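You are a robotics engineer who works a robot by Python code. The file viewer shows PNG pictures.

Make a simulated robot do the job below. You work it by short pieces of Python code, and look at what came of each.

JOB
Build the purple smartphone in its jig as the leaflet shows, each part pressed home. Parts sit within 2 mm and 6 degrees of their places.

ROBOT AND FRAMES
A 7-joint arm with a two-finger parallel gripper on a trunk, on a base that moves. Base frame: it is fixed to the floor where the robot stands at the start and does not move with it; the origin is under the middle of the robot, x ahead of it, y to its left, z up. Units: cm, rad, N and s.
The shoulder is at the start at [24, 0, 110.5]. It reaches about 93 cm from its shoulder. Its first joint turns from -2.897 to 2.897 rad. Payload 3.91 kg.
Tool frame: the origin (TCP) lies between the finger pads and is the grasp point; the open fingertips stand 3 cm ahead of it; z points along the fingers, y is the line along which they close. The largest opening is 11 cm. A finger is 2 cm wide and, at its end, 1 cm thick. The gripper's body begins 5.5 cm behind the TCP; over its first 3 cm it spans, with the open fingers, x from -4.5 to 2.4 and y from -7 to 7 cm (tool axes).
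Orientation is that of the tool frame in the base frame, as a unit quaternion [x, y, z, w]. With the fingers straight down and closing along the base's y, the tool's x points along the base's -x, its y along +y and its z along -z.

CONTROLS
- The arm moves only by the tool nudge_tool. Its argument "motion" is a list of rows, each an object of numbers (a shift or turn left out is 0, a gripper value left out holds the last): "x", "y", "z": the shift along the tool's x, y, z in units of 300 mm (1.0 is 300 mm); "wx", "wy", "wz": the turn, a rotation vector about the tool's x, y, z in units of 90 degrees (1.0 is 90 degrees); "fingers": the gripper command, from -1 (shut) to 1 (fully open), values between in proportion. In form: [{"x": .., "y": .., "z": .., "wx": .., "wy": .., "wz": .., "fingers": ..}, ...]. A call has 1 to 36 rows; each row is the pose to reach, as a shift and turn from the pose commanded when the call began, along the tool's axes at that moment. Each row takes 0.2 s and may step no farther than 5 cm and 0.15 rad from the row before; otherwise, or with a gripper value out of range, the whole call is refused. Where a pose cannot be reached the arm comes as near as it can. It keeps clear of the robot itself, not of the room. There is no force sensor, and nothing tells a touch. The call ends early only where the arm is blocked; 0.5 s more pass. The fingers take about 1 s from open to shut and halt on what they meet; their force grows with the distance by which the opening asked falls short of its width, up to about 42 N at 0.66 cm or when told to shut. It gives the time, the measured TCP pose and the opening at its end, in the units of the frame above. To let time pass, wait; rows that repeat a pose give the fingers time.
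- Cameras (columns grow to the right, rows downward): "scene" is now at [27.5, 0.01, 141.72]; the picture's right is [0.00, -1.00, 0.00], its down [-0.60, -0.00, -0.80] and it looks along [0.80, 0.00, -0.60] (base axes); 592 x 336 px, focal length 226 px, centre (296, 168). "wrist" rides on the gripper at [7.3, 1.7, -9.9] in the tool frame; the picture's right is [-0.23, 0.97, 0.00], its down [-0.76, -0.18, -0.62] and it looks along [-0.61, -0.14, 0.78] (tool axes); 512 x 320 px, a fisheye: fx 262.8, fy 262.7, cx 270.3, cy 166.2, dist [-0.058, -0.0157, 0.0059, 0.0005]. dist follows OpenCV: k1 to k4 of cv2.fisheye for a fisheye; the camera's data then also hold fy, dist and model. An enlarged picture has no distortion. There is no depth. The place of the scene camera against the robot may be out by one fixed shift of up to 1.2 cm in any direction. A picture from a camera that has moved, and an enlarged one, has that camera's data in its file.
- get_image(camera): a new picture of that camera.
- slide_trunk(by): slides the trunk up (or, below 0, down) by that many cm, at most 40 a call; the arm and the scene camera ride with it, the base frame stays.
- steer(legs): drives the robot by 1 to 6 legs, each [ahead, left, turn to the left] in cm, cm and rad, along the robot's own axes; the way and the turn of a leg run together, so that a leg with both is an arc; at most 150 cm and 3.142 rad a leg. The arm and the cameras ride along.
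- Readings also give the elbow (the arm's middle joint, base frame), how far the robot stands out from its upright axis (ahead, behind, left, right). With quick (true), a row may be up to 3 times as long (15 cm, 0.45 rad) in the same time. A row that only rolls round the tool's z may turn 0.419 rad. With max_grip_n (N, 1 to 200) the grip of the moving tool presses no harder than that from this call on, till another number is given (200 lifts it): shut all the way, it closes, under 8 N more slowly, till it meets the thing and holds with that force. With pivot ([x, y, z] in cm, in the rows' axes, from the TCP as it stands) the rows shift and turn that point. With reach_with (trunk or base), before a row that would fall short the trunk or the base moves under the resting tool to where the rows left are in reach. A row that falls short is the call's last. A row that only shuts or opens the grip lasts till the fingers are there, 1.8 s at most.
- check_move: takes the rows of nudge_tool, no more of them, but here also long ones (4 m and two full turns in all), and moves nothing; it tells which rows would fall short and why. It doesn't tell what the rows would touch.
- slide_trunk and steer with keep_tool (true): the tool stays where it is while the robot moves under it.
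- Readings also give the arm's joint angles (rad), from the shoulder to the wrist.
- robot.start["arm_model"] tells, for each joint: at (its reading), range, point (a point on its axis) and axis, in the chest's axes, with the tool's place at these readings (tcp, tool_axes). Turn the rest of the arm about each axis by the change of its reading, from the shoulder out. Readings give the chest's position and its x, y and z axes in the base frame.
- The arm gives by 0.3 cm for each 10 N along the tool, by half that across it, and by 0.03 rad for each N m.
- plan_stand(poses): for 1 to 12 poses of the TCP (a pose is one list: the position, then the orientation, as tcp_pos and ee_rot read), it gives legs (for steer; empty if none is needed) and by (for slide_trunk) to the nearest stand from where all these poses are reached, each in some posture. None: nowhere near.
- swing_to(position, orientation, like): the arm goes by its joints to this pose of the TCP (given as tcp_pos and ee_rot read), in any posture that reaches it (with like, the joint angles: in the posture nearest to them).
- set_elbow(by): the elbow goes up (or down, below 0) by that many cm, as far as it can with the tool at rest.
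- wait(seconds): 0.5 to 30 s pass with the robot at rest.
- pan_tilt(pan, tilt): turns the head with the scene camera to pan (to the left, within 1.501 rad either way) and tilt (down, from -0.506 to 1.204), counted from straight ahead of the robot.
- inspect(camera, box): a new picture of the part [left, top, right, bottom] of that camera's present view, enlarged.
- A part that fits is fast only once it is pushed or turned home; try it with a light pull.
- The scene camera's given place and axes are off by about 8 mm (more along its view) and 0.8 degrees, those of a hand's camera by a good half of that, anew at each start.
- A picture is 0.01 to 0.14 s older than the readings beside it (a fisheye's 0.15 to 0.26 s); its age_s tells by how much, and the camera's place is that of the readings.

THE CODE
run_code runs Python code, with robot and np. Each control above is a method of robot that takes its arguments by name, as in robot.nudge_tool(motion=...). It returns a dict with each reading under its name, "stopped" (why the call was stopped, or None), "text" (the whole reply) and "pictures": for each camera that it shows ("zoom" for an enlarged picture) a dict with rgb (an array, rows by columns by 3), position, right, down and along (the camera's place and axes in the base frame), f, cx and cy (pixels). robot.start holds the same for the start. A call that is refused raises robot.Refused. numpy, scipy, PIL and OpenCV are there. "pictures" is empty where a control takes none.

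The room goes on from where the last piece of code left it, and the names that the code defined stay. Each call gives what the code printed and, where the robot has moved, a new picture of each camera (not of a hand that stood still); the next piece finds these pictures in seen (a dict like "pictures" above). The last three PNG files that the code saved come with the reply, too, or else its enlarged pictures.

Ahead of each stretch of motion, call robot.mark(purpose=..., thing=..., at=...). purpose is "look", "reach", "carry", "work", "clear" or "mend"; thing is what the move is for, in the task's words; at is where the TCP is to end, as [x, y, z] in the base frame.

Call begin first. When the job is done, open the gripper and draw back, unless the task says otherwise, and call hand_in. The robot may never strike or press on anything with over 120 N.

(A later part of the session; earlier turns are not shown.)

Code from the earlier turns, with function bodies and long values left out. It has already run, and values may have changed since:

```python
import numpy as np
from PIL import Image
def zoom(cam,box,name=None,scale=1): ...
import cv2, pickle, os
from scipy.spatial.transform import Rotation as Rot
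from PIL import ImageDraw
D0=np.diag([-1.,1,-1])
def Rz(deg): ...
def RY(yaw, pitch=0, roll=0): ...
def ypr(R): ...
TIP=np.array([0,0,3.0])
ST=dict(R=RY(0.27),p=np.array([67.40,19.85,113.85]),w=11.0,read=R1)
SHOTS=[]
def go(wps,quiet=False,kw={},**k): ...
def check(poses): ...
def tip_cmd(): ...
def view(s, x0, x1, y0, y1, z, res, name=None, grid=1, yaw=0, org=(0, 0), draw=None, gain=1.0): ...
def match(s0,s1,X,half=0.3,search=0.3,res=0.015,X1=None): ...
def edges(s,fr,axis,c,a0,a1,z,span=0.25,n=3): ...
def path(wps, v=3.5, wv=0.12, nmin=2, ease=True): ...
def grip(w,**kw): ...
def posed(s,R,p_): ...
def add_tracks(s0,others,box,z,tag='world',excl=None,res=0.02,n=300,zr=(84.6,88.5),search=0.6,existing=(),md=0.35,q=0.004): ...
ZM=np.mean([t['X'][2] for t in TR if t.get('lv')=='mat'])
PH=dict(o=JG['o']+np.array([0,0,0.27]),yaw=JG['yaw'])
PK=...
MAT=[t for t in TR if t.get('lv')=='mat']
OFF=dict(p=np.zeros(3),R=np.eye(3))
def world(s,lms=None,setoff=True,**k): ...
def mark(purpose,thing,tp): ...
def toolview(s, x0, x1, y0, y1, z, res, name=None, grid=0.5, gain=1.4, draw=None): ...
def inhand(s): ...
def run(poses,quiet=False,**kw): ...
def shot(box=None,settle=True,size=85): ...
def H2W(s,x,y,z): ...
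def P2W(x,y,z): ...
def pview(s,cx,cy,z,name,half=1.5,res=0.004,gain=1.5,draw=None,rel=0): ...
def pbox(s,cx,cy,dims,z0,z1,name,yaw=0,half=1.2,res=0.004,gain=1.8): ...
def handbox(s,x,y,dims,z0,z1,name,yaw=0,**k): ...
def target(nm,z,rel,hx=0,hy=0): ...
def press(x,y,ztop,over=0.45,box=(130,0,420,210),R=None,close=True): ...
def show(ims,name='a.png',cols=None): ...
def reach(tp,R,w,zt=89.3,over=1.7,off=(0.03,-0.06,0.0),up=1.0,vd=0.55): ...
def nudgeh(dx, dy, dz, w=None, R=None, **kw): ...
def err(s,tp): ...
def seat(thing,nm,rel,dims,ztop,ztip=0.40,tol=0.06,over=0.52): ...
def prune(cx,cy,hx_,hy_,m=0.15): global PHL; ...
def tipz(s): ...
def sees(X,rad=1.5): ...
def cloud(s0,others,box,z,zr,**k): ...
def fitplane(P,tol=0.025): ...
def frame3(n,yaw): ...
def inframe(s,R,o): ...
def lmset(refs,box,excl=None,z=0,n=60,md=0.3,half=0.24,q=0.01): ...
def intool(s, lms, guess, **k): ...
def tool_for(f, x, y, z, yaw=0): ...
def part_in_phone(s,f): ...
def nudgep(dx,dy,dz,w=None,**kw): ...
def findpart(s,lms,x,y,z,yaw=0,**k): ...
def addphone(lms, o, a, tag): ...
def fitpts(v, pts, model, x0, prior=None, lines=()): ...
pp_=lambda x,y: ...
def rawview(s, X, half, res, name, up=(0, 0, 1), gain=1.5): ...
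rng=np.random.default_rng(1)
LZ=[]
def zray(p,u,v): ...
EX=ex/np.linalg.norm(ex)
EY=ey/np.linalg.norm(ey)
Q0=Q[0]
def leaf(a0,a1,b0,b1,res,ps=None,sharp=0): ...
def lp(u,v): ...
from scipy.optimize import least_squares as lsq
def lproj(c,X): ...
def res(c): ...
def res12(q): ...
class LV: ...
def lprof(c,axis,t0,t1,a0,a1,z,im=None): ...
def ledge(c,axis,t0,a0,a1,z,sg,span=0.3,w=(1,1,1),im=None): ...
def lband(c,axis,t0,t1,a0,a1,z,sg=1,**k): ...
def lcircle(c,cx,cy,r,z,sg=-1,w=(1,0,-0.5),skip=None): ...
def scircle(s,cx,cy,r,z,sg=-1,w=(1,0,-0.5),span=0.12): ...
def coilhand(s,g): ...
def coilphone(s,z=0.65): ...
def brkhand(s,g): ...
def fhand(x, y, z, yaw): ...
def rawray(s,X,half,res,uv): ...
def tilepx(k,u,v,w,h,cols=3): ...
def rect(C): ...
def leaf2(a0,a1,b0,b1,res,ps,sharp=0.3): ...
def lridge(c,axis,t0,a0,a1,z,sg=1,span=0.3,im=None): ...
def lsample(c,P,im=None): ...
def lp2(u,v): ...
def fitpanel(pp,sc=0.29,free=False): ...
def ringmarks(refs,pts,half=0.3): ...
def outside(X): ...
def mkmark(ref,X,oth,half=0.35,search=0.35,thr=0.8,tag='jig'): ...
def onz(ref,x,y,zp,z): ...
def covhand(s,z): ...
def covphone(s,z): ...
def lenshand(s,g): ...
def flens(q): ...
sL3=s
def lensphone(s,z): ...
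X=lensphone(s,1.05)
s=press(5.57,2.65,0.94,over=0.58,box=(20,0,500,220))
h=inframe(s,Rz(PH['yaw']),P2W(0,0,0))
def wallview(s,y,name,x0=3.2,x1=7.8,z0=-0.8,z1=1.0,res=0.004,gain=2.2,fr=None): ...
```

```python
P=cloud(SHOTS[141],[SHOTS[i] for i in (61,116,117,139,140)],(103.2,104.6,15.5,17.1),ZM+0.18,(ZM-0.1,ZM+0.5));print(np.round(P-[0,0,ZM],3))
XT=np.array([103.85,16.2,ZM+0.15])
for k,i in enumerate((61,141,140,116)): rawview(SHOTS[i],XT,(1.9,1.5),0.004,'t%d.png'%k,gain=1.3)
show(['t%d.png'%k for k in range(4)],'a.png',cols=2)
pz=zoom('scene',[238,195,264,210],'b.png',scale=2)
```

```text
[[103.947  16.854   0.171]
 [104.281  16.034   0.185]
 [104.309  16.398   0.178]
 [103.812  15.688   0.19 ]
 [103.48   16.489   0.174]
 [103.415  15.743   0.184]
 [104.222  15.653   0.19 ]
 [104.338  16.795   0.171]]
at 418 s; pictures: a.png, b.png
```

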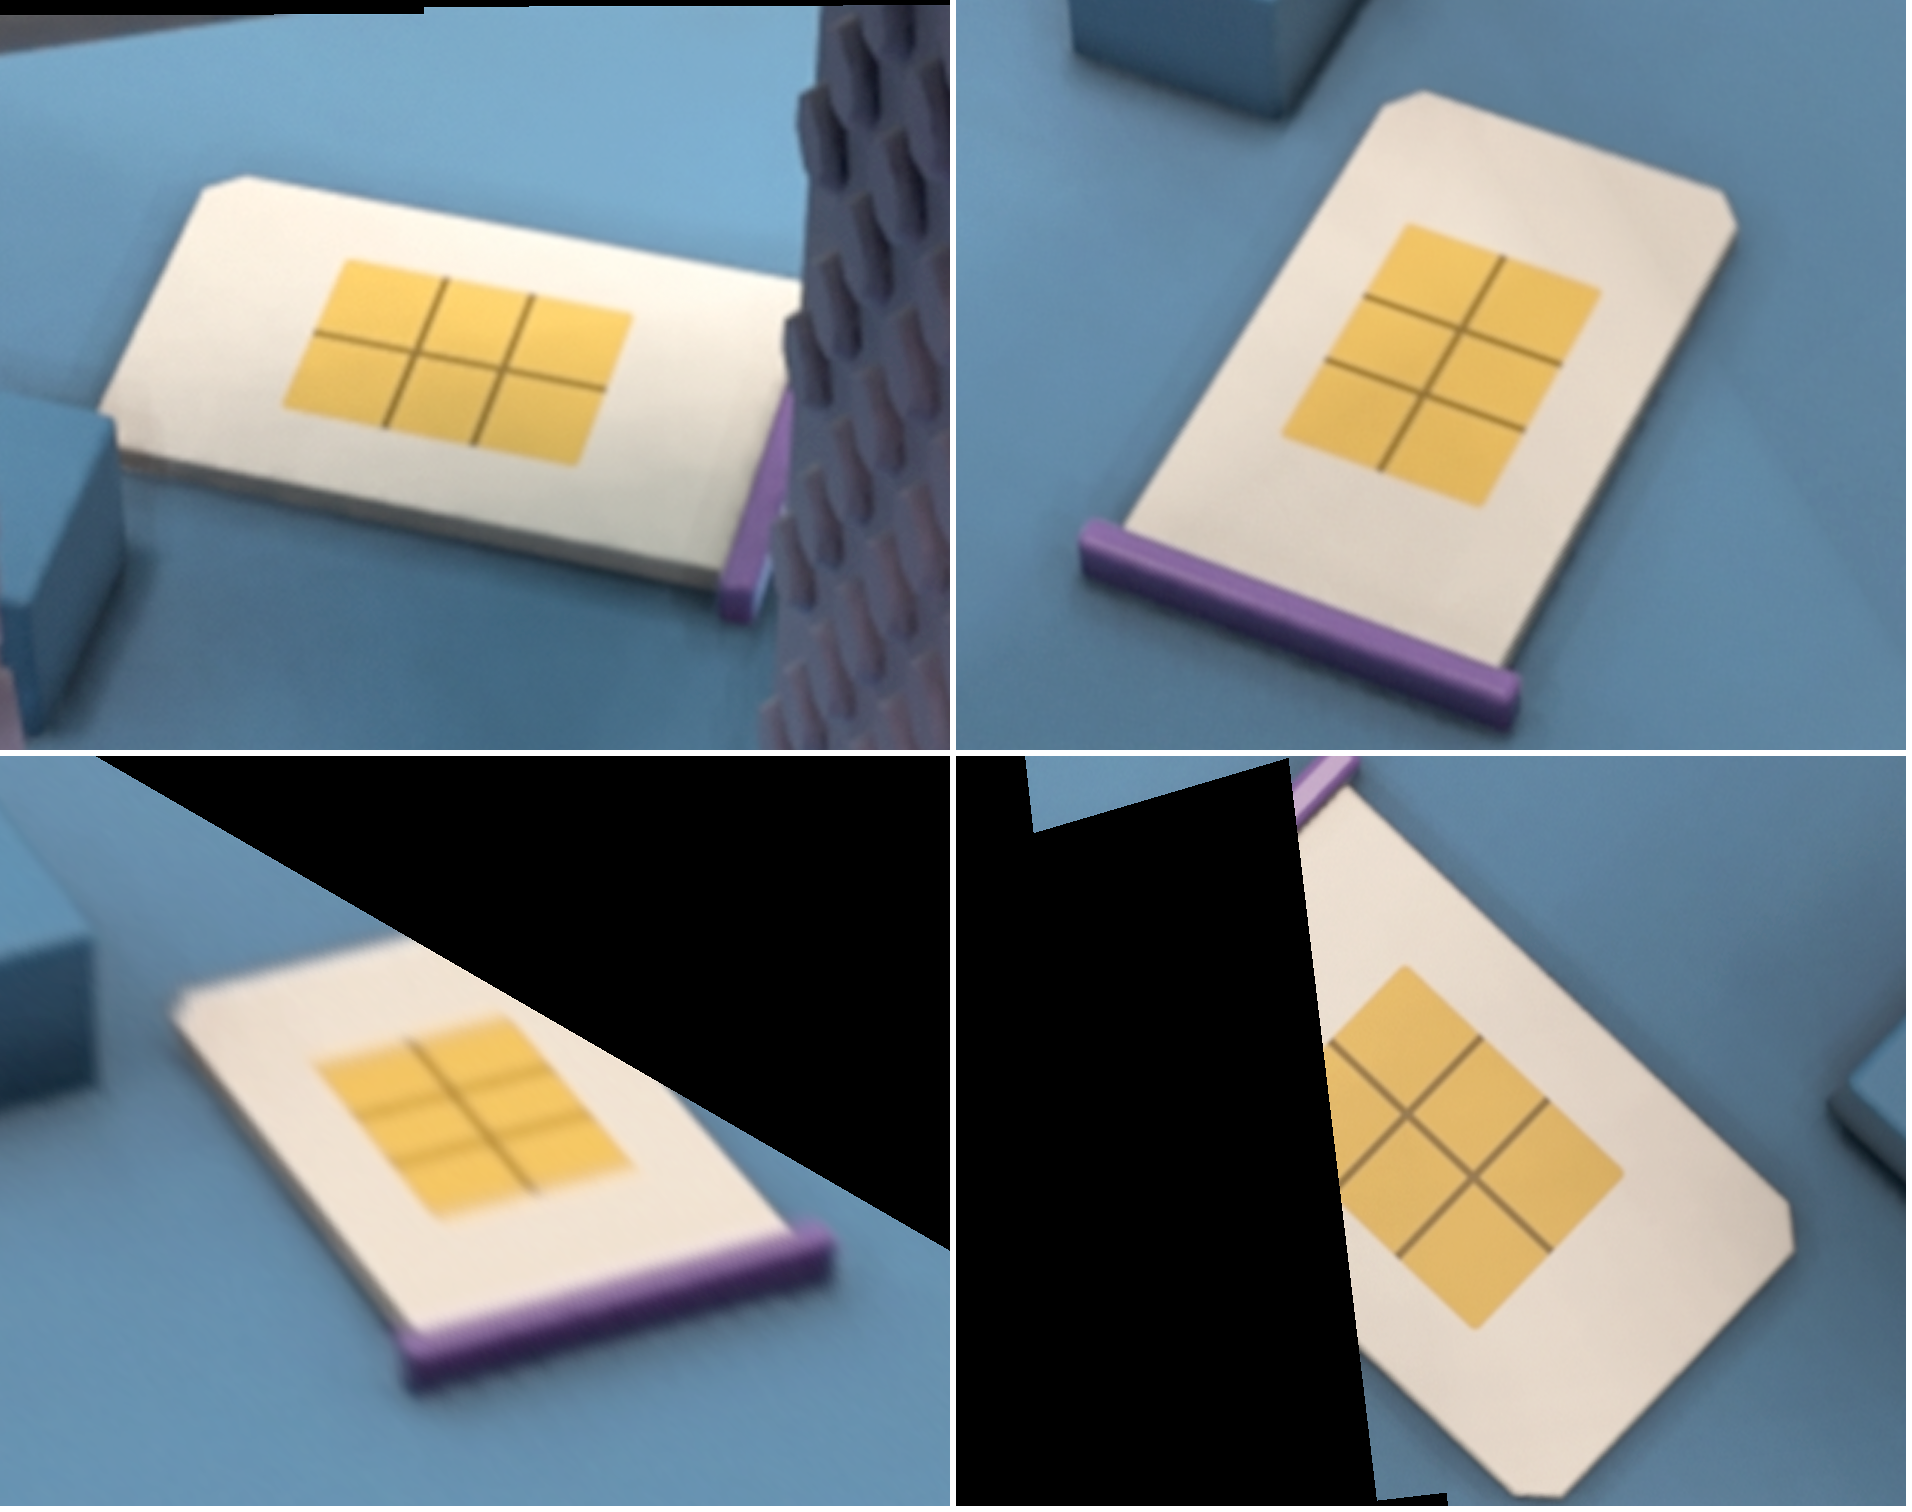

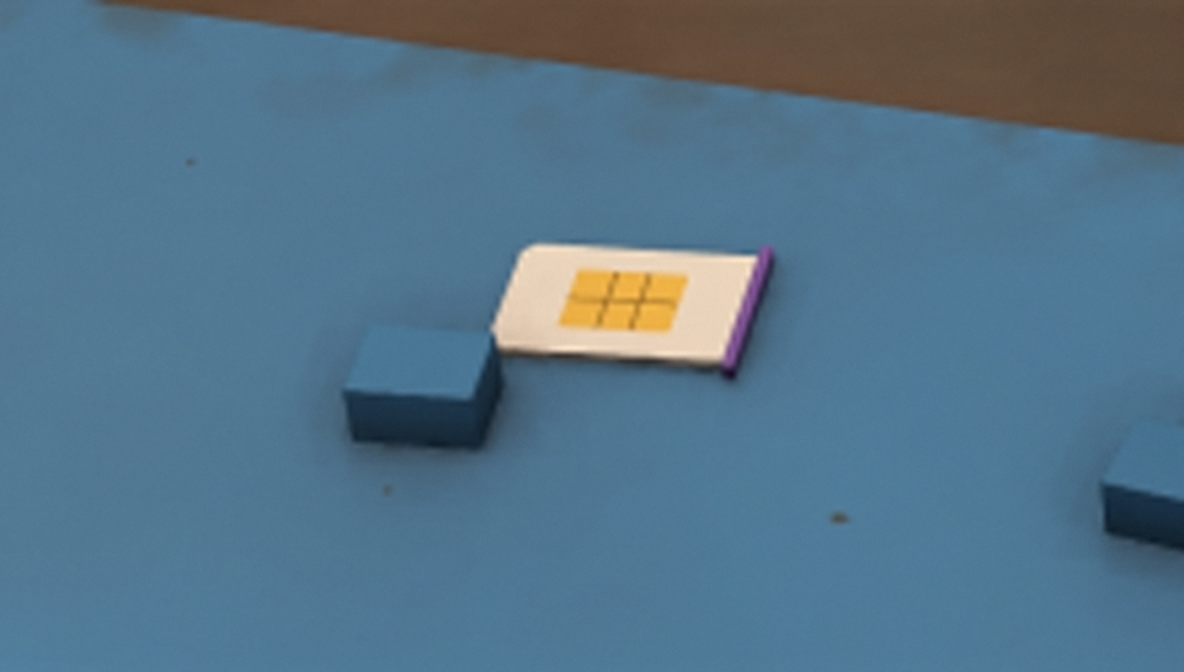

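```python
yT=84.8;nT=np.array([0,0.015,1.0]);nT/=np.linalg.norm(nT);RT=frame3(nT,yT);cT=np.array([103.88,16.27,ZM+0.18])
z0=dict(o=np.zeros(3),yaw=0)
for it in range(2):
    acc=[]
    for i in (61,141,116):
        v=inframe(SHOTS[i],RT,cT);E=lambda ax,c,a0,a1,sp=0.1,z=0:(edges(v,z0,ax,c,a0,a1,z,span=sp,n=1) or [(np.nan,)])[0][0]
        r=[E('y',0.8,-1.0,-0.6),E('y',0.8,0.6,1.0),E('y',-0.8,-1.0,-0.6),E('y',-0.8,0.6,1.0),E('x',1.28,-0.5,0.5),E('x',0.6,0.1,0.35),E('x',-0.6,0.1,0.35),E('y',0.435,0.25,0.55),E('y',-0.435,0.25,0.55)];print(i,r);acc.append(r)
    r=np.array(acc)[:2].mean(0)
    dy=(r[0]+r[1]+r[2]+r[3])/4;dyaw=np.degrees((r[1]-r[0]+r[3]-r[2])/2/1.6);dx=(r[5]+r[6])/2
    cT=cT+RT@np.array([dx,dy,0]);yT+=dyaw;RT=frame3(nT,yT);print(cT-[0,0,ZM],yT)
def planeview(s,o,ex,ey,a0,a1,b0,b1,res,name,gain=1.6,grid=0.1):
    A,B=np.meshgrid(np.arange(a0,a1,res),np.arange(b1,b0,-res));out=s.sample(o+A[...,None]*ex+B[...,None]*ey);im=Image.fromarray((255*(out/255.)**(1/gain)).astype(np.uint8));d=ImageDraw.Draw(im)
    for ga in np.arange(np.ceil(a0/grid),a1/grid)*grid:
        if round(ga/grid)%2==0: d.text(((ga-a0)/res-6,2),'%g'%round(ga,2),fill=(255,255,0))
        for gb in np.arange(np.ceil(b0/grid),b1/grid)*grid:
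            c,r_=(ga-a0)/res,(b1-gb)/res;d.line([c-2,r_,c+2,r_],fill=(255,255,0));d.line([c,r_-2,c,r_+2],fill=(255,255,0))
    for gb in np.arange(np.ceil(b0/grid),b1/grid)*grid: d.text((2,(b1-gb)/res-5),'%g'%round(gb,2),fill=(255,255,0))
    im.save(name)
v=inframe(SHOTS[61],RT,cT);ex,ey,ez=np.eye(3)
planeview(v,np.array([0,0.8,0]),ex,ez,-1.7,1.5,-0.35,0.2,0.002,'t0.png',gain=2)
planeview(v,np.array([0,0.9,0]),ex,ez,-1.7,1.5,-0.35,0.2,0.002,'t1.png',gain=2)
v=inframe(SHOTS[141],RT,cT)
planeview(v,np.array([-1.39,0,0]),ey,ez,-1.6,1.6,-0.35,0.2,0.002,'t2.png',gain=2)
v=inframe(SHOTS[116],RT,cT)
planeview(v,np.zeros(3),ex,ey,-1.7,1.5,0.3,1.1,0.002,'t3.png',gain=1.3)
show(['t0.png','t1.png','t2.png','t3.png'],cols=1)
```

```text
61 [0.801, 0.797, -0.799, -0.804, 1.31, 0.618, -0.603, 0.424, -0.45]
141 [0.799, 0.784, -0.797, -0.814, 1.291, 0.601, -0.62, 0.431, -0.444]
116 [0.802, 0.79, nan, -0.802, 1.303, 0.61, -0.614, 0.436, -0.441]
[103.884  16.269   0.18 ] 84.43294891249431
61 [0.8, 0.807, -0.8, -0.794, 1.311, 0.618, -0.603, 0.43, -0.443]
141 [0.798, 0.793, -0.798, -0.804, 1.291, 0.601, -0.62, 0.437, -0.437]
116 [0.801, 0.799, nan, -0.792, 1.304, 0.61, -0.615, 0.442, -0.435]
[103.884  16.268   0.18 ] 84.45085384359214
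at 418 s; pictures: a.png
```

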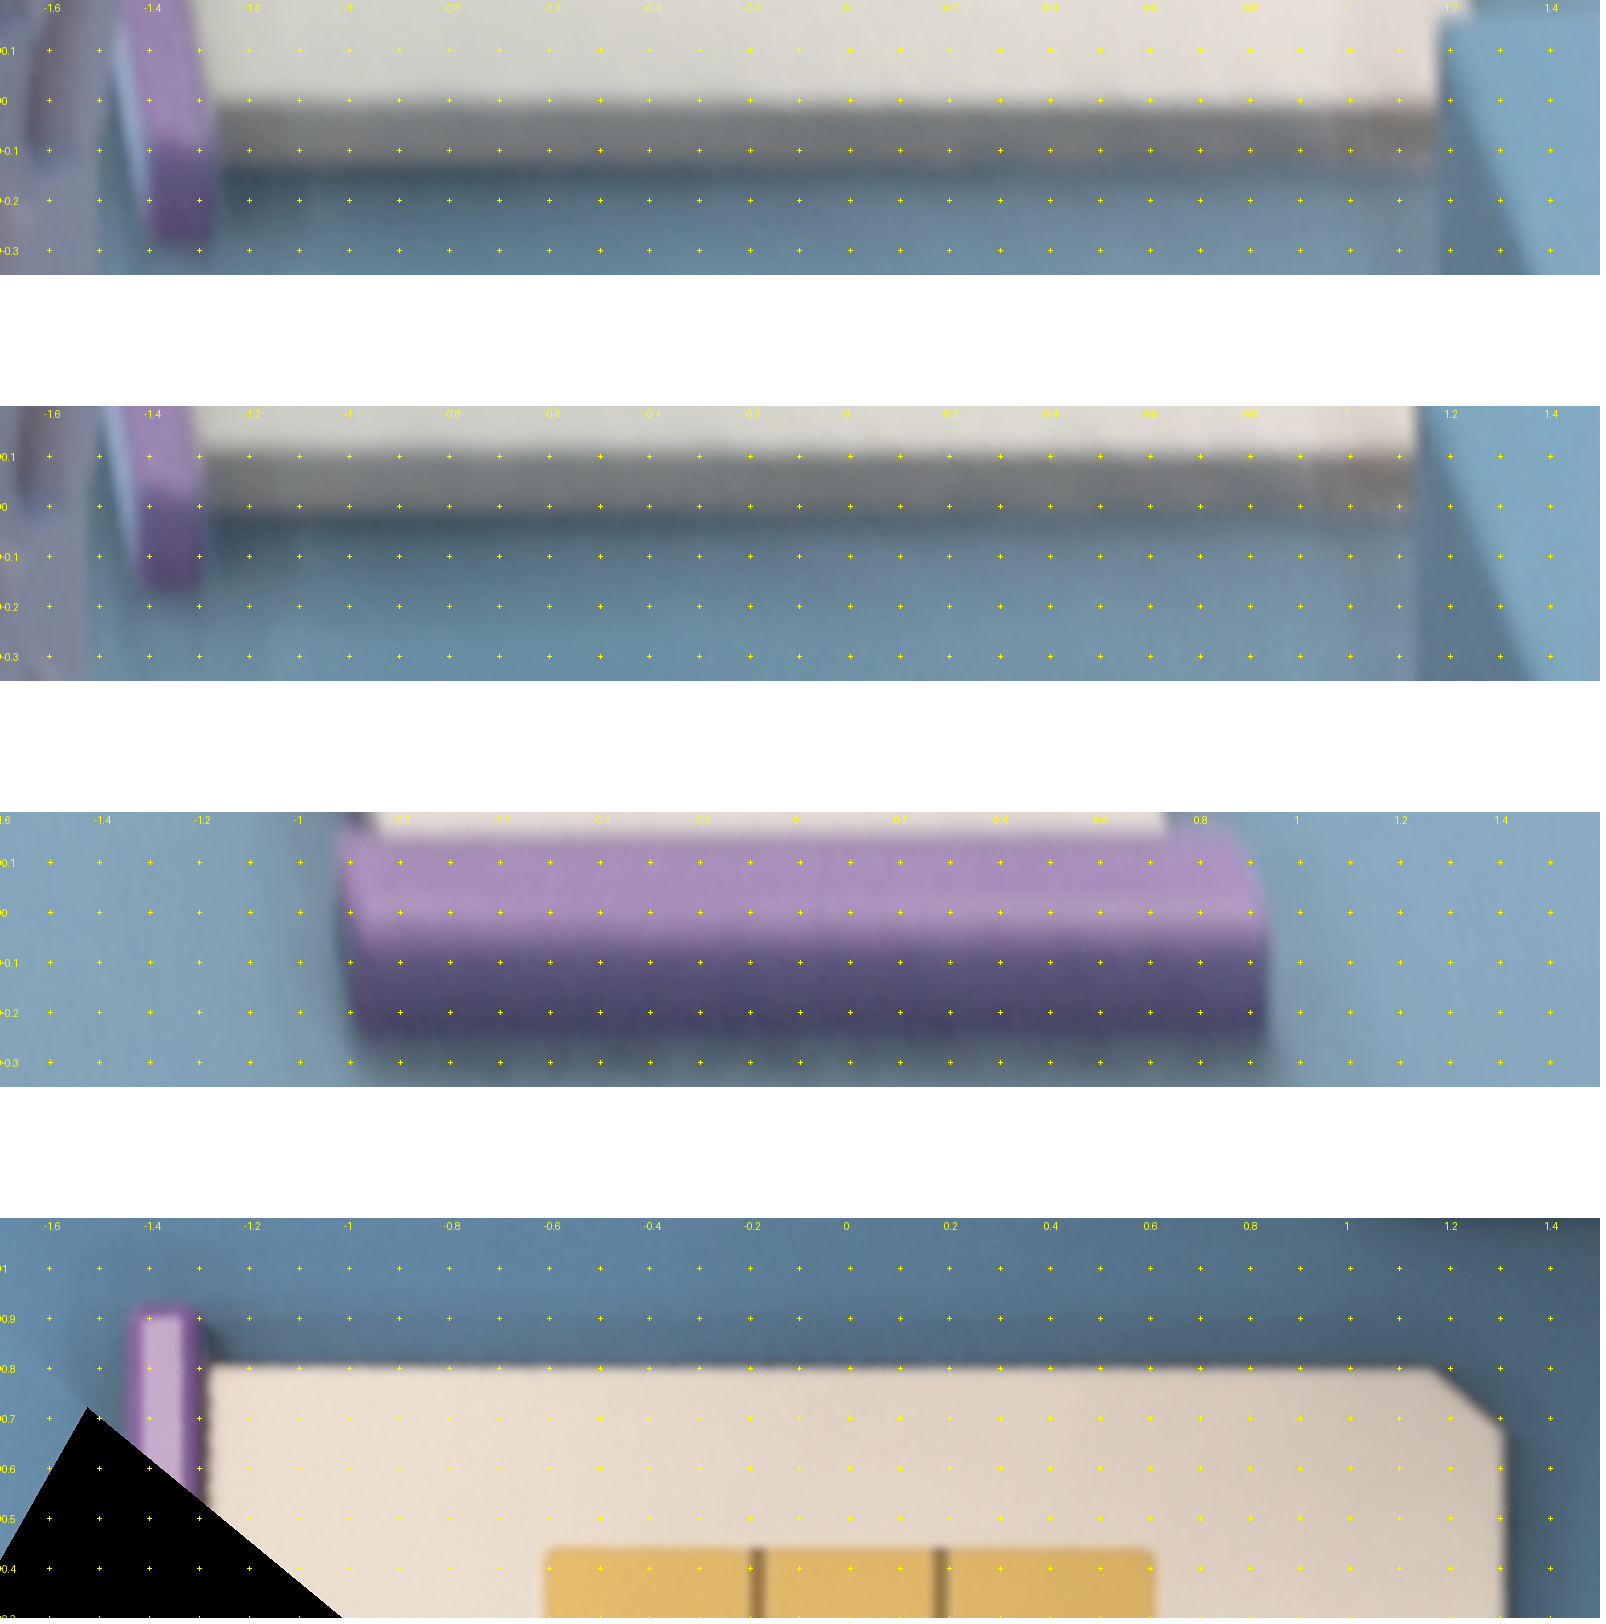

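```python
TRp=[(x,y) for x in(-0.61,-0.18,0.18,0.61) for y in(-0.44,0,0.44)]
refs=[inframe(SHOTS[i],RT,cT) for i in (141,61)]
TR=[dict(X=np.array([x,y,0.]),refs=refs,half=0.16) for x,y in TRp]
new=[]
for ref,oth in ((141,(61,116,117,140,139,118,131,62,70)),(116,(141,61,140,118,131)),(61,(141,116,140,118,131))):
    T=add_tracks(SHOTS[ref],[SHOTS[i] for i in oth],(90,110,0,28),ZM,zr=(ZM-0.06,ZM+0.06),res=0.02,md=0.4,search=0.3,existing=MAT+new,q=0.0005,n=1500,tag='world');new+=T
for t in new: print(np.round(t['X']-[0,0,ZM],3),list(t['ob']))
print([(np.round(t['X']-[0,0,ZM],3).tolist(),len(t['refs'])) for t in MAT if t['X'][0]>92 and t['X'][1]>-10])
print('leaflet lean',np.degrees(np.arctan2(np.linalg.norm(EY[:2]),-EY[2])),EX,EY,Q0+np.array(LZ[0]['position']))
```

```text
[95.431  1.395 -0.007] [141, 61, 62]
[100.949  22.889   0.007] [141, 61, 116, 140, 139, 62]
[106.212  21.441   0.008] [141, 116, 117]
[109.228  25.37    0.031] [141, 116, 117]
[101.379   6.81   -0.027] [141, 118, 131]
[105.436   5.284  -0.005] [141, 131]
[108.59   21.364  -0.079] [141, 116]
[108.604  21.661   0.005] [141, 116, 117]
[104.954   2.848   0.018] [141, 61, 131, 62]
[104.718   1.705   0.013] [141, 61, 62]
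[99.317 27.23   0.006] [141, 61, 140, 139, 62]
[108.728  22.898   0.009] [141, 116, 117]
[109.132  24.342   0.061] [141, 117]
[107.581  25.597   0.03 ] [141, 116, 117]
[109.255  24.836   0.05 ] [141, 116, 117]
[108.73   22.264  -0.013] [141, 116, 117]
[105.722   7.012   0.008] [141, 61, 131, 62]
[102.196  26.67   -0.014] [141, 116, 117]
[100.327  27.011   0.003] [141, 61, 140, 139, 62]
[104.677  26.193  -0.006] [141, 116, 117]
[99.862 27.114  0.027] [141, 61, 62]
[103.88   26.333   0.032] [141, 116]
[105.808   8.257  -0.013] [141, 139, 131]
[108.605  25.486   0.015] [141, 116, 117]
[102.35    8.078   0.046] [141, 70]
[101.695  26.711   0.004] [141, 139]
[108.688  23.899  -0.009] [141, 116, 117]
[108.987  23.388   0.017] [141, 116]
[104.214   1.519   0.009] [141, 61, 131, 62]
[104.253  26.275  -0.114] [141, 117]
[108.235  22.142   0.009] [141, 116, 117]
[103.09   17.054  -0.002] [141, 117]
[106.313  25.47    0.015] [141, 116, 117]
[108.869  24.792   0.014] [141, 116, 117]
[108.356  24.126   0.023] [141, 116, 117]
[91.169  9.505  0.023] [116, 140, 118, 131]
[100.83   13.472   0.004] [116, 140, 118, 131]
[91.561  9.727 -0.005] [116, 140, 118, 131]
[91.477 12.419 -0.082] [116, 118]
[91.576 11.91   0.096] [116, 118]
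[101.089   7.384  -0.066] [116, 118]
[106.517  25.956   0.065] [116, 141]
[91.703 12.948  0.11 ] [116, 118]
[91.539  2.101 -0.078] [116, 61]
[108.553  22.014  -0.01 ] [116, 141]
[104.502  26.238   0.014] [116, 141]
[109.167  24.974  -0.011] [116, 141]
[97.241 27.663 -0.004] [116, 61, 140]
[102.551  26.627  -0.022] [116, 141]
[103.006  16.925  -0.018] [116, 141]
[108.258  25.577  -0.006] [116, 141]
[102.854  16.032   0.078] [116, 131]
[109.087  24.442   0.015] [116, 141]
[96.644 27.514  0.027] [116, 61]
[97.717 24.01   0.023] [116, 61]
[108.711  25.445   0.033] [116, 141]
[108.448  20.679   0.054] [116, 141]
[92.258 14.301 -0.009] [116, 61]
[99.329  7.488 -0.04 ] [61, 140, 118, 131]
[98.034 27.498  0.002] [61, 140]
[105.82    7.546   0.034] [61, 131]
[98.565 27.353  0.002] [61, 140]
[105.19    4.077   0.005] [61, 141, 131]
[104.593   1.004   0.019] [61, 141]
[105.937   8.093   0.036] [61, 141]
[105.53    5.901  -0.016] [61, 131]
[([96.8, 9.343, -0.0], 2), ([96.774, -3.455, -0.0], 2), ([101.239, 18.342, -0.0], 1), ([100.844, 13.552, -0.0], 1), ([97.207, -9.109, -0.0], 1), ([94.374, 13.023, -0.0], 1), ([93.725, 12.928, -0.0], 1), ([93.043, 10.709, -0.0], 1)]
leaflet lean 31.620547577800508 [-0.164 -0.986 -0.008] [-0.518  0.083 -0.852] [115.352  19.841 104.516]
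at 418 s; pictures: none, as the robot has not moved
```

```python
for t in new:
    if min(np.linalg.norm(t['X'][:2]-np.array(c)) for c in((100.949,22.889),(106.212,21.441),(95.431,1.395)))<0.05:
        t['half']=0.3;MAT.append(t)
TRW=[dict(X=cT+RT@t['X'],refs=[SHOTS[141],SHOTS[61]],half=0.16,tag='world',ob={}) for t in TR]
tp=np.r_[(cT+Rz(yT)@np.array([-1.92,0,0]))[:2],ZM+0.12]
wps=reach(tp,RY(yT),2.8,zt=90.3,off=(-0.04,-0.02,0.03));ps=path(wps);check(ps)
mark('reach','SIM tray',tp)
run(ps,quiet=True)
s=shot((20,0,500,220));world(s,lms=MAT+TRW);sT0=s
print([np.round(t['X'][:2],1).tolist() for t in s.last['used']],np.round(s.last['e'],1))
f=inframe(s,RT,cT).fix;print('tip in tray',f[1]+f[0]@TIP,ypr(f[0]),'above mat',(s.fix[1]+s.fix[0]@TIP)[2]-ZM)
toolview(s,-1.6,3.8,-2.6,2.6,-(f[1]+f[0]@TIP)[2]-0.03,0.005,'a.png',gain=1.3)
```

```text
every row is in reach
locate: n 16 of 16 inl 16 med 0.16 sd deg [0.071 0.062 0.038] cm [0.003 0.005 0.007] | shift [-0.027  0.027 -0.024] [-0.082  0.011 -0.063]
shot 147 tip [103.565  14.281  85.207] in phone [15.353 18.463 -2.188] tip-cmd [-0.173 -0.096 -0.003] [-0.027  0.075 -0.114] w 2.79
[[96.8, 9.3], [94.4, 13.0], [93.7, 12.9], [93.0, 10.7], [104.3, 15.6], [103.8, 15.7], [103.4, 15.7], [104.3, 16.0], [103.9, 16.1], [103.4, 16.1], [104.3, 16.4], [103.9, 16.4], [103.5, 16.5], [104.4, 16.8], [103.9, 16.9], [103.5, 16.9]] [0.4 0.5 0.5 0.1 0.5 0.3 0.9 0.  0.  0.1 0.2 0.1 0.1 0.3 0.  0.1]
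tip in tray [-2.007  0.125 -0.123] [-0.027 -0.78  -0.197] above mat 0.08704405347566535
at 421 s; pictures: scene, wrist, a.png
```

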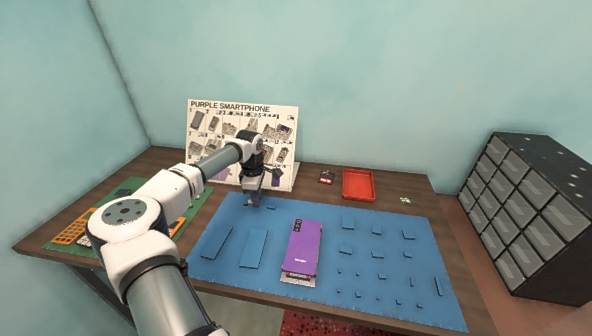

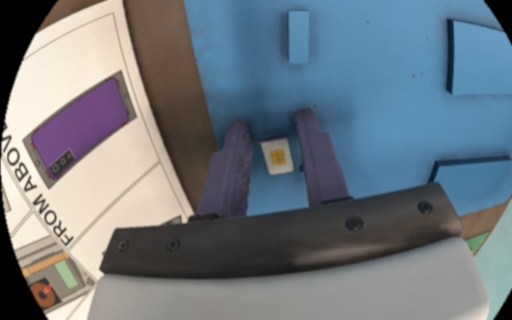

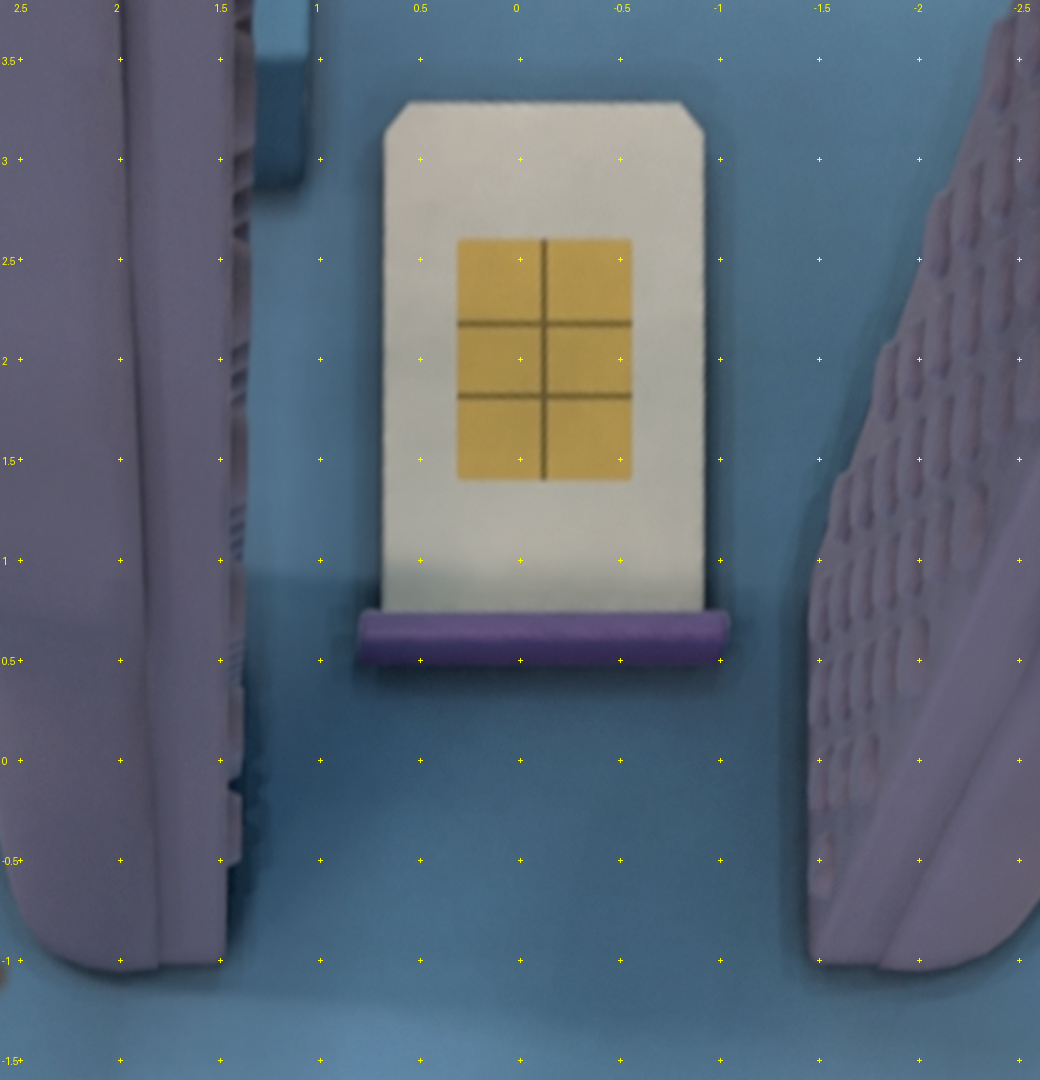

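```python
nudgeh(0.08,-0.10,0.025,quiet=True)
s=shot((20,0,500,220));world(s,lms=MAT+TRW);sT1=s
f=inframe(s,RT,cT).fix;print('tip in tray',f[1]+f[0]@TIP,ypr(f[0]),'above mat',(s.fix[1]+s.fix[0]@TIP)[2]-ZM)
toolview(s,-1.6,3.8,-2.6,2.6,-(f[1]+f[0]@TIP)[2]-0.03,0.005,'a.png',gain=1.3)
```

```text
locate: n 17 of 17 inl 17 med 0.23 sd deg [0.07  0.06  0.036] cm [0.002 0.005 0.007] | shift [ 0.083 -0.018 -0.02 ] [-0.016 -0.018 -0.016]
shot 148 tip [103.719  14.441  85.217] in phone [15.475 18.648 -2.178] tip-cmd [-0.126 -0.006 -0.018] [-0.031  0.081 -0.171] w 2.79
tip in tray [-1.833 -0.013 -0.11 ] [-0.031 -0.775 -0.254] above mat 0.09716709887483432
at 422 s; pictures: scene, wrist, a.png
```

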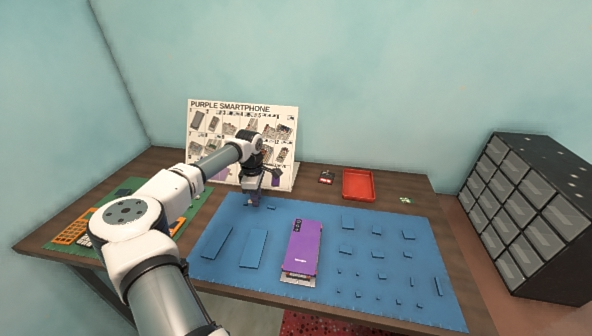

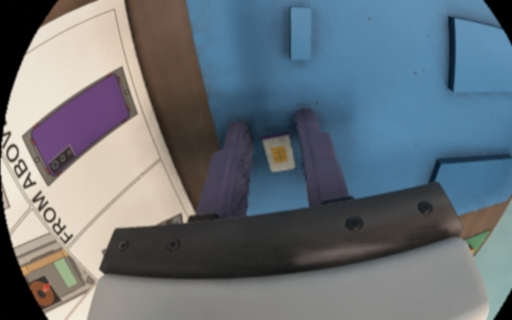

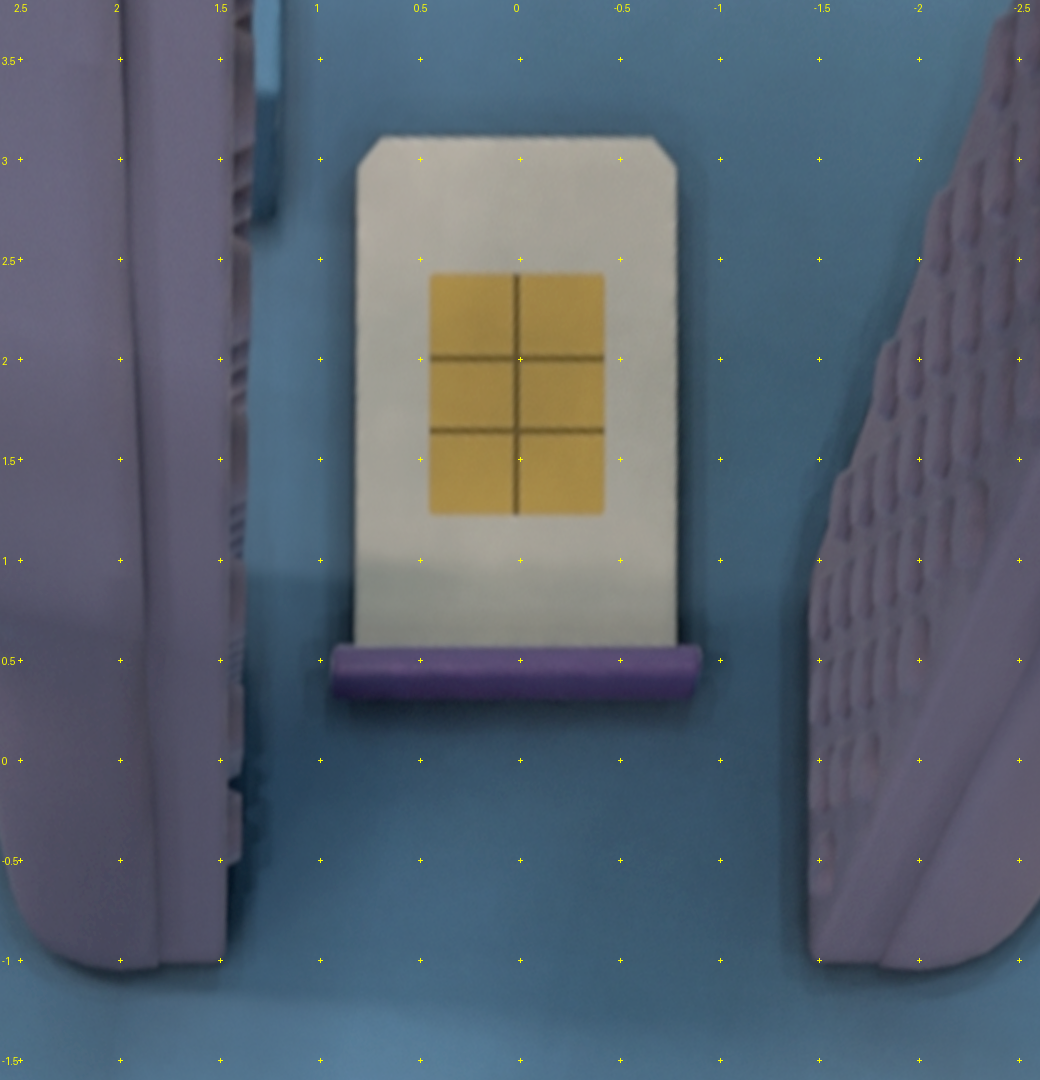

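```python
fT0=f
grip(0,max_grip_n=8,quiet=True)
s=shot((20,0,500,220));world(s,lms=MAT);sT2=s
vT=posed(sT1,*fT0)
TR2=[dict(X=np.array([x,y,0.]),refs=[vT],half=0.16) for x,y in TRp]+[dict(X=np.array([1.24,-0.73,0.]),refs=[vT],half=0.16)]
def trayhand(s,z=0.085):
    h=inhand(s);fr=dict(o=np.zeros(3),yaw=0);E=lambda ax,c,a0,a1,sp=0.15:(edges(h,fr,ax,c,a0,a1,z,span=sp,n=1) or [(np.nan,)])[0][0]
    r=dict(nose=E('x',3.12,-0.55,-0.1),chipF=E('x',2.43,-0.35,-0.08),chipN=E('x',1.23,-0.35,-0.08),lip=E('x',0.57,-0.6,0.2,0.1),R1=E('y',-0.79,0.8,1.3),R2=E('y',-0.79,2.3,2.8),cR=E('y',-0.42,1.3,2.3,0.1));print(r);return r
r0=trayhand(sT1);r1=trayhand(s)
toolview(s,-1.6,3.8,-2.6,2.6,0.085,0.005,'a.png',gain=1.3)
```

```text
locate: n 5 of 5 inl 5 med 0.27 sd deg [0.073 0.067 0.05 ] cm [0.006 0.009 0.016] | shift [ 0.081 -0.017 -0.023] [-0.004 -0.009 -0.013]
shot 149 tip [103.717  14.442  85.214] in phone [15.473 18.65  -2.181] tip-cmd [-0.128 -0.004 -0.021] [-0.024  0.09  -0.17 ] w 1.79
{'nose': 3.108, 'chipF': 2.427, 'chipN': 1.223, 'lip': 0.563, 'R1': -0.78, 'R2': -0.781, 'cR': -0.423}
{'nose': 3.249, 'chipF': 2.563, 'chipN': 1.363, 'lip': 0.612, 'R1': -0.851, 'R2': -0.931, 'cR': -0.508}
at 424 s; pictures: scene, wrist, a.png
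```

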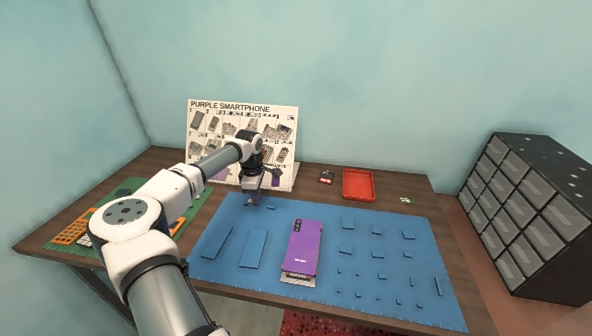

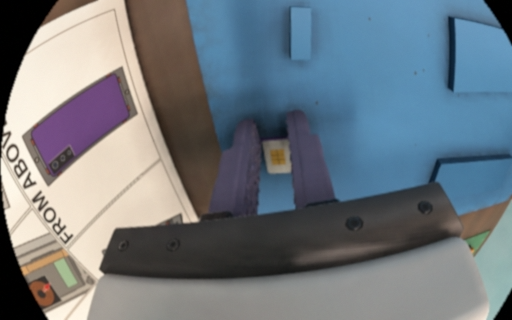

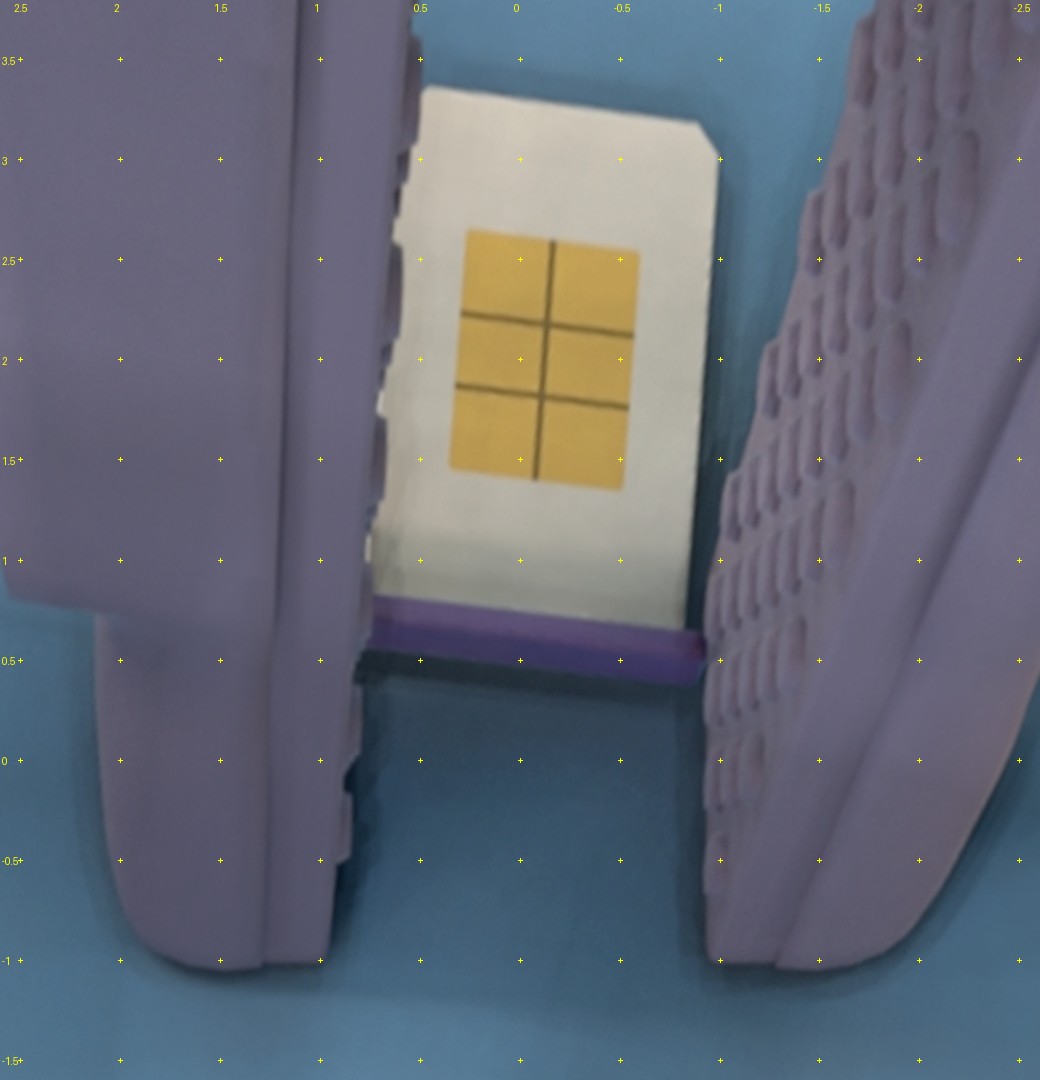

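```python
def trayfit(s,x0=None,quiet=False,marks=None):
    # pose of the tray in hand axes (origin chip centre) from chip marks and outline edges
    h=inhand(s);x=np.array([1.85,-0.1,0.3,0,0,-4.0]) if x0 is None else np.array(x0,float)
    pose=lambda x:(Rot.from_euler('xyz',x[3:],degrees=True).as_matrix(),x[:3])
    segs=[('x',1.30,-0.6,-0.3),('x',1.30,-0.2,0.1),('x',1.30,0.2,0.45),('y',-0.8,-1.15,-0.7),('y',-0.8,-0.4,0.2),('y',-0.8,0.5,1.0)]
    for it,se in enumerate((0.25,0.08,0.05)):
        R,p_=pose(x);v=inframe(h,R,p_);o_=h.cam()[1];obs=[];eo=[]
        for t in (TR2[:12] if marks is None else marks):
            m=match(t['refs'][0],v,t['X'],0.15,se,0.008)
            if m is not None and m[1]>0.8: obs.append((t['X'],R@m[0]+p_-o_))
        if it:
            for ax,c,a0,a1 in segs:
                e=edges(v,z0,ax,c,a0,a1,0,span=se,n=1)
                if e and abs(e[0][1])>4:
                    a=(a0+a1)/2;Q=np.array([e[0][0],a,0] if ax=='x' else [a,e[0][0],0]);eo.append((ax,EREF.get((ax,c,a0),c),R@Q+p_-o_))
        def rs(x):
            R,p_=pose(x);oc=R.T@(o_-p_);out=[]
            for X,d in obs: d=R.T@d;out+=list((oc-d*oc[2]/d[2]-X)[:2]/0.003)
            for ax,c,d in eo: d=R.T@d;out.append(((oc-d*oc[2]/d[2])[0 if ax=='x' else 1]-c)/0.003)
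            return np.r_[out,x[3]/10,x[4]/10]
        r=lsq(rs,x,loss='soft_l1');x=r.x
    sd=np.sqrt(np.diag(np.linalg.inv(r.jac.T@r.jac)))
    if not quiet: print('tray in hand',np.round(x,3),'sd',np.round(sd,3),len(obs),len(eo),'rms',np.sqrt(np.mean(r.fun**2)).round(2))
    return x
EREF={}
for ax,c,a0,a1 in [('x',1.30,-0.6,-0.3),('x',1.30,-0.2,0.1),('x',1.30,0.2,0.45),('y',-0.8,-1.15,-0.7),('y',-0.8,-0.4,0.2),('y',-0.8,0.5,1.0)]:
    EREF[(ax,c,a0)]=edges(vT,z0,ax,c,a0,a1,0,span=0.08,n=1)[0][0]
print(EREF)
trayfit(sT0,[2,-0.12,0.1,0,0,0]);trayfit(sT1,[1.83,0,0.085,0,0,0]);xT=trayfit(sT2)
pz2=zoom('scene',[238,195,264,210],'b.png',scale=2)
```

```text
{('x', 1.3, -0.6): 1.286, ('x', 1.3, -0.2): 1.287, ('x', 1.3, 0.2): 1.289, ('y', -0.8, -1.15): -0.79, ('y', -0.8, -0.4): -0.795, ('y', -0.8, 0.5): -0.796}
tray in hand [ 2.02  -0.126  0.08  -0.158  0.637  0.081] sd [0.017 0.003 0.024 0.207 0.154 0.092] 12 6 rms 0.23
tray in hand [ 1.835  0.014  0.085 -0.255  0.774  0.025] sd [0.016 0.003 0.023 0.202 0.148 0.088] 12 6 rms 0.03
tray in hand [ 1.929 -0.113  0.194  3.934  1.415 -4.138] sd [0.019 0.004 0.026 0.21  0.159 0.102] 12 6 rms 0.5
at 424 s; pictures: b.png
```

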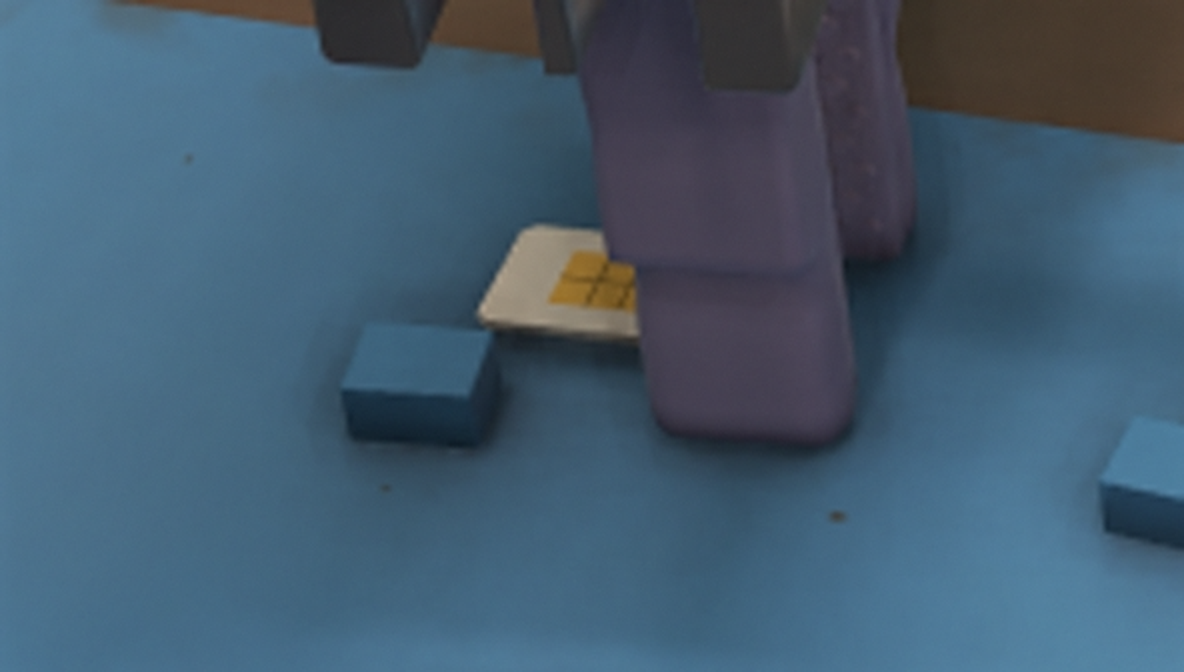

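```python
class ZV:
    # an enlarged scene picture (or several) as a view with a place correction
    def __init__(s,ps,d=(0,0,0)): s.ps=ps if isinstance(ps,list) else [ps];s.d=np.array(d,float)
    def sample(s,P):
        acc=0
        for p in s.ps:
            D=P-np.array(p['position'])-s.d;z=D@np.array(p['along']);u=(p['cx']+p['f']*(D@np.array(p['right']))/z).astype(np.float32);v=(p['cy']+p['f']*(D@np.array(p['down']))/z).astype(np.float32)
            acc=acc+cv2.remap(p['rgb'].astype(np.float32),u-.5,v-.5,cv2.INTER_CUBIC)
        return (acc/len(s.ps)).clip(0,255).astype(np.uint8)
class InPart:
    def __init__(s,v,R,o): s.v,s.R,s.o=v,R,o
    def sample(s,P): return s.v.sample(P@s.R.T+s.o)
def zfix(zv,ref,X,half,search):
    m=match(ref,zv,X,half,search,0.01);return (m[0]-X,m[1]) if m else None
Z0=ZV(pz);Z1=ZV([pz2]+[zoom('scene',np.array([238,195,264,210])+rng.uniform(-1,1)) for _ in range(5)])
# bias of the first picture from the chip on the mat
Xc=np.zeros(3)
for se in (1.0,0.1):
    e,q=zfix(InPart(Z0,RT,cT),vT,Xc,0.7,se);Z0.d-=RT@e;print('chip',e,q)
Z1.d=Z0.d.copy()
for it in range(2):
    es=[zfix(Z1,Z0,np.array(X),h,0.3) for X,h in (([102.2,18.1,ZM+0.4],0.8),([100.84,13.5,ZM],0.25),([106.21,21.44,ZM],0.25))];print(es)
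    Z1.d-=np.mean([e[0] for e in es[:2]],0)
def traypose(s,x):
    R,p_=s.fix;Rh=R@D0.T;return Rh@Rot.from_euler('xyz',x[3:],degrees=True).as_matrix(),p_+R@TIP+Rh@x[:3]
hv=inhand(sT2);ray=(xT[:3]-hv.cam()[1]);ray/=-ray[2]
sT2.fix=sT1.fix
for k in (-0.06,-0.03,0,0.03,0.06):
    x=xT.copy();x[:3]-=k*ray;R,o=traypose(sT2,x);print(k,zfix(InPart(Z1,R,o),InPart(Z0,RT,cT),np.array([0.75,0,0]),0.62,0.2),zfix(InPart(Z1,R,o),InPart(Z0,RT,cT),np.array([0.45,0,0]),0.45,0.2))
R,o=traypose(sT2,xT)
view(InPart(Z0,RT,cT),-1.6,1.6,-1.2,1.2,0,0.005,'t0.png',grid=0.2);view(InPart(Z1,R,o),-1.6,1.6,-1.2,1.2,0,0.005,'t1.png',grid=0.2);show(['t0.png','t1.png'])
```

```text
chip [-0.42   0.257  0.   ] 0.92365056
chip [ 0. -0.  0.] 0.92405105
[(array([-0.007,  0.002,  0.   ]), np.float32(0.9649605)), (array([0.006, 0.009, 0.   ]), np.float32(0.9258079)), (array([0.012, 0.001, 0.   ]), np.float32(0.8986274))]
[(array([-0.006, -0.004,  0.   ]), np.float32(0.96482426)), (array([0.006, 0.004, 0.   ]), np.float32(0.9252901)), (array([ 0.013, -0.005,  0.   ]), np.float32(0.8938268))]
-0.06 (array([ 0.006, -0.051,  0.   ]), np.float32(0.8510777)) (array([-0.02 , -0.074,  0.   ]), np.float32(0.859518))
-0.03 (array([ 0.013, -0.023,  0.   ]), np.float32(0.8512192)) (array([-0.013, -0.046,  0.   ]), np.float32(0.85947084))
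0 (array([0.021, 0.005, 0.   ]), np.float32(0.85159844)) (array([-0.005, -0.019,  0.   ]), np.float32(0.8587216))
0.03 (array([0.028, 0.032, 0.   ]), np.float32(0.8510286)) (array([0.003, 0.009, 0.   ]), np.float32(0.8593936))
0.06 (array([0.035, 0.06 , 0.   ]), np.float32(0.85004836)) (array([0.01 , 0.037, 0.   ]), np.float32(0.8593142))
at 424 s; pictures: a.png
```

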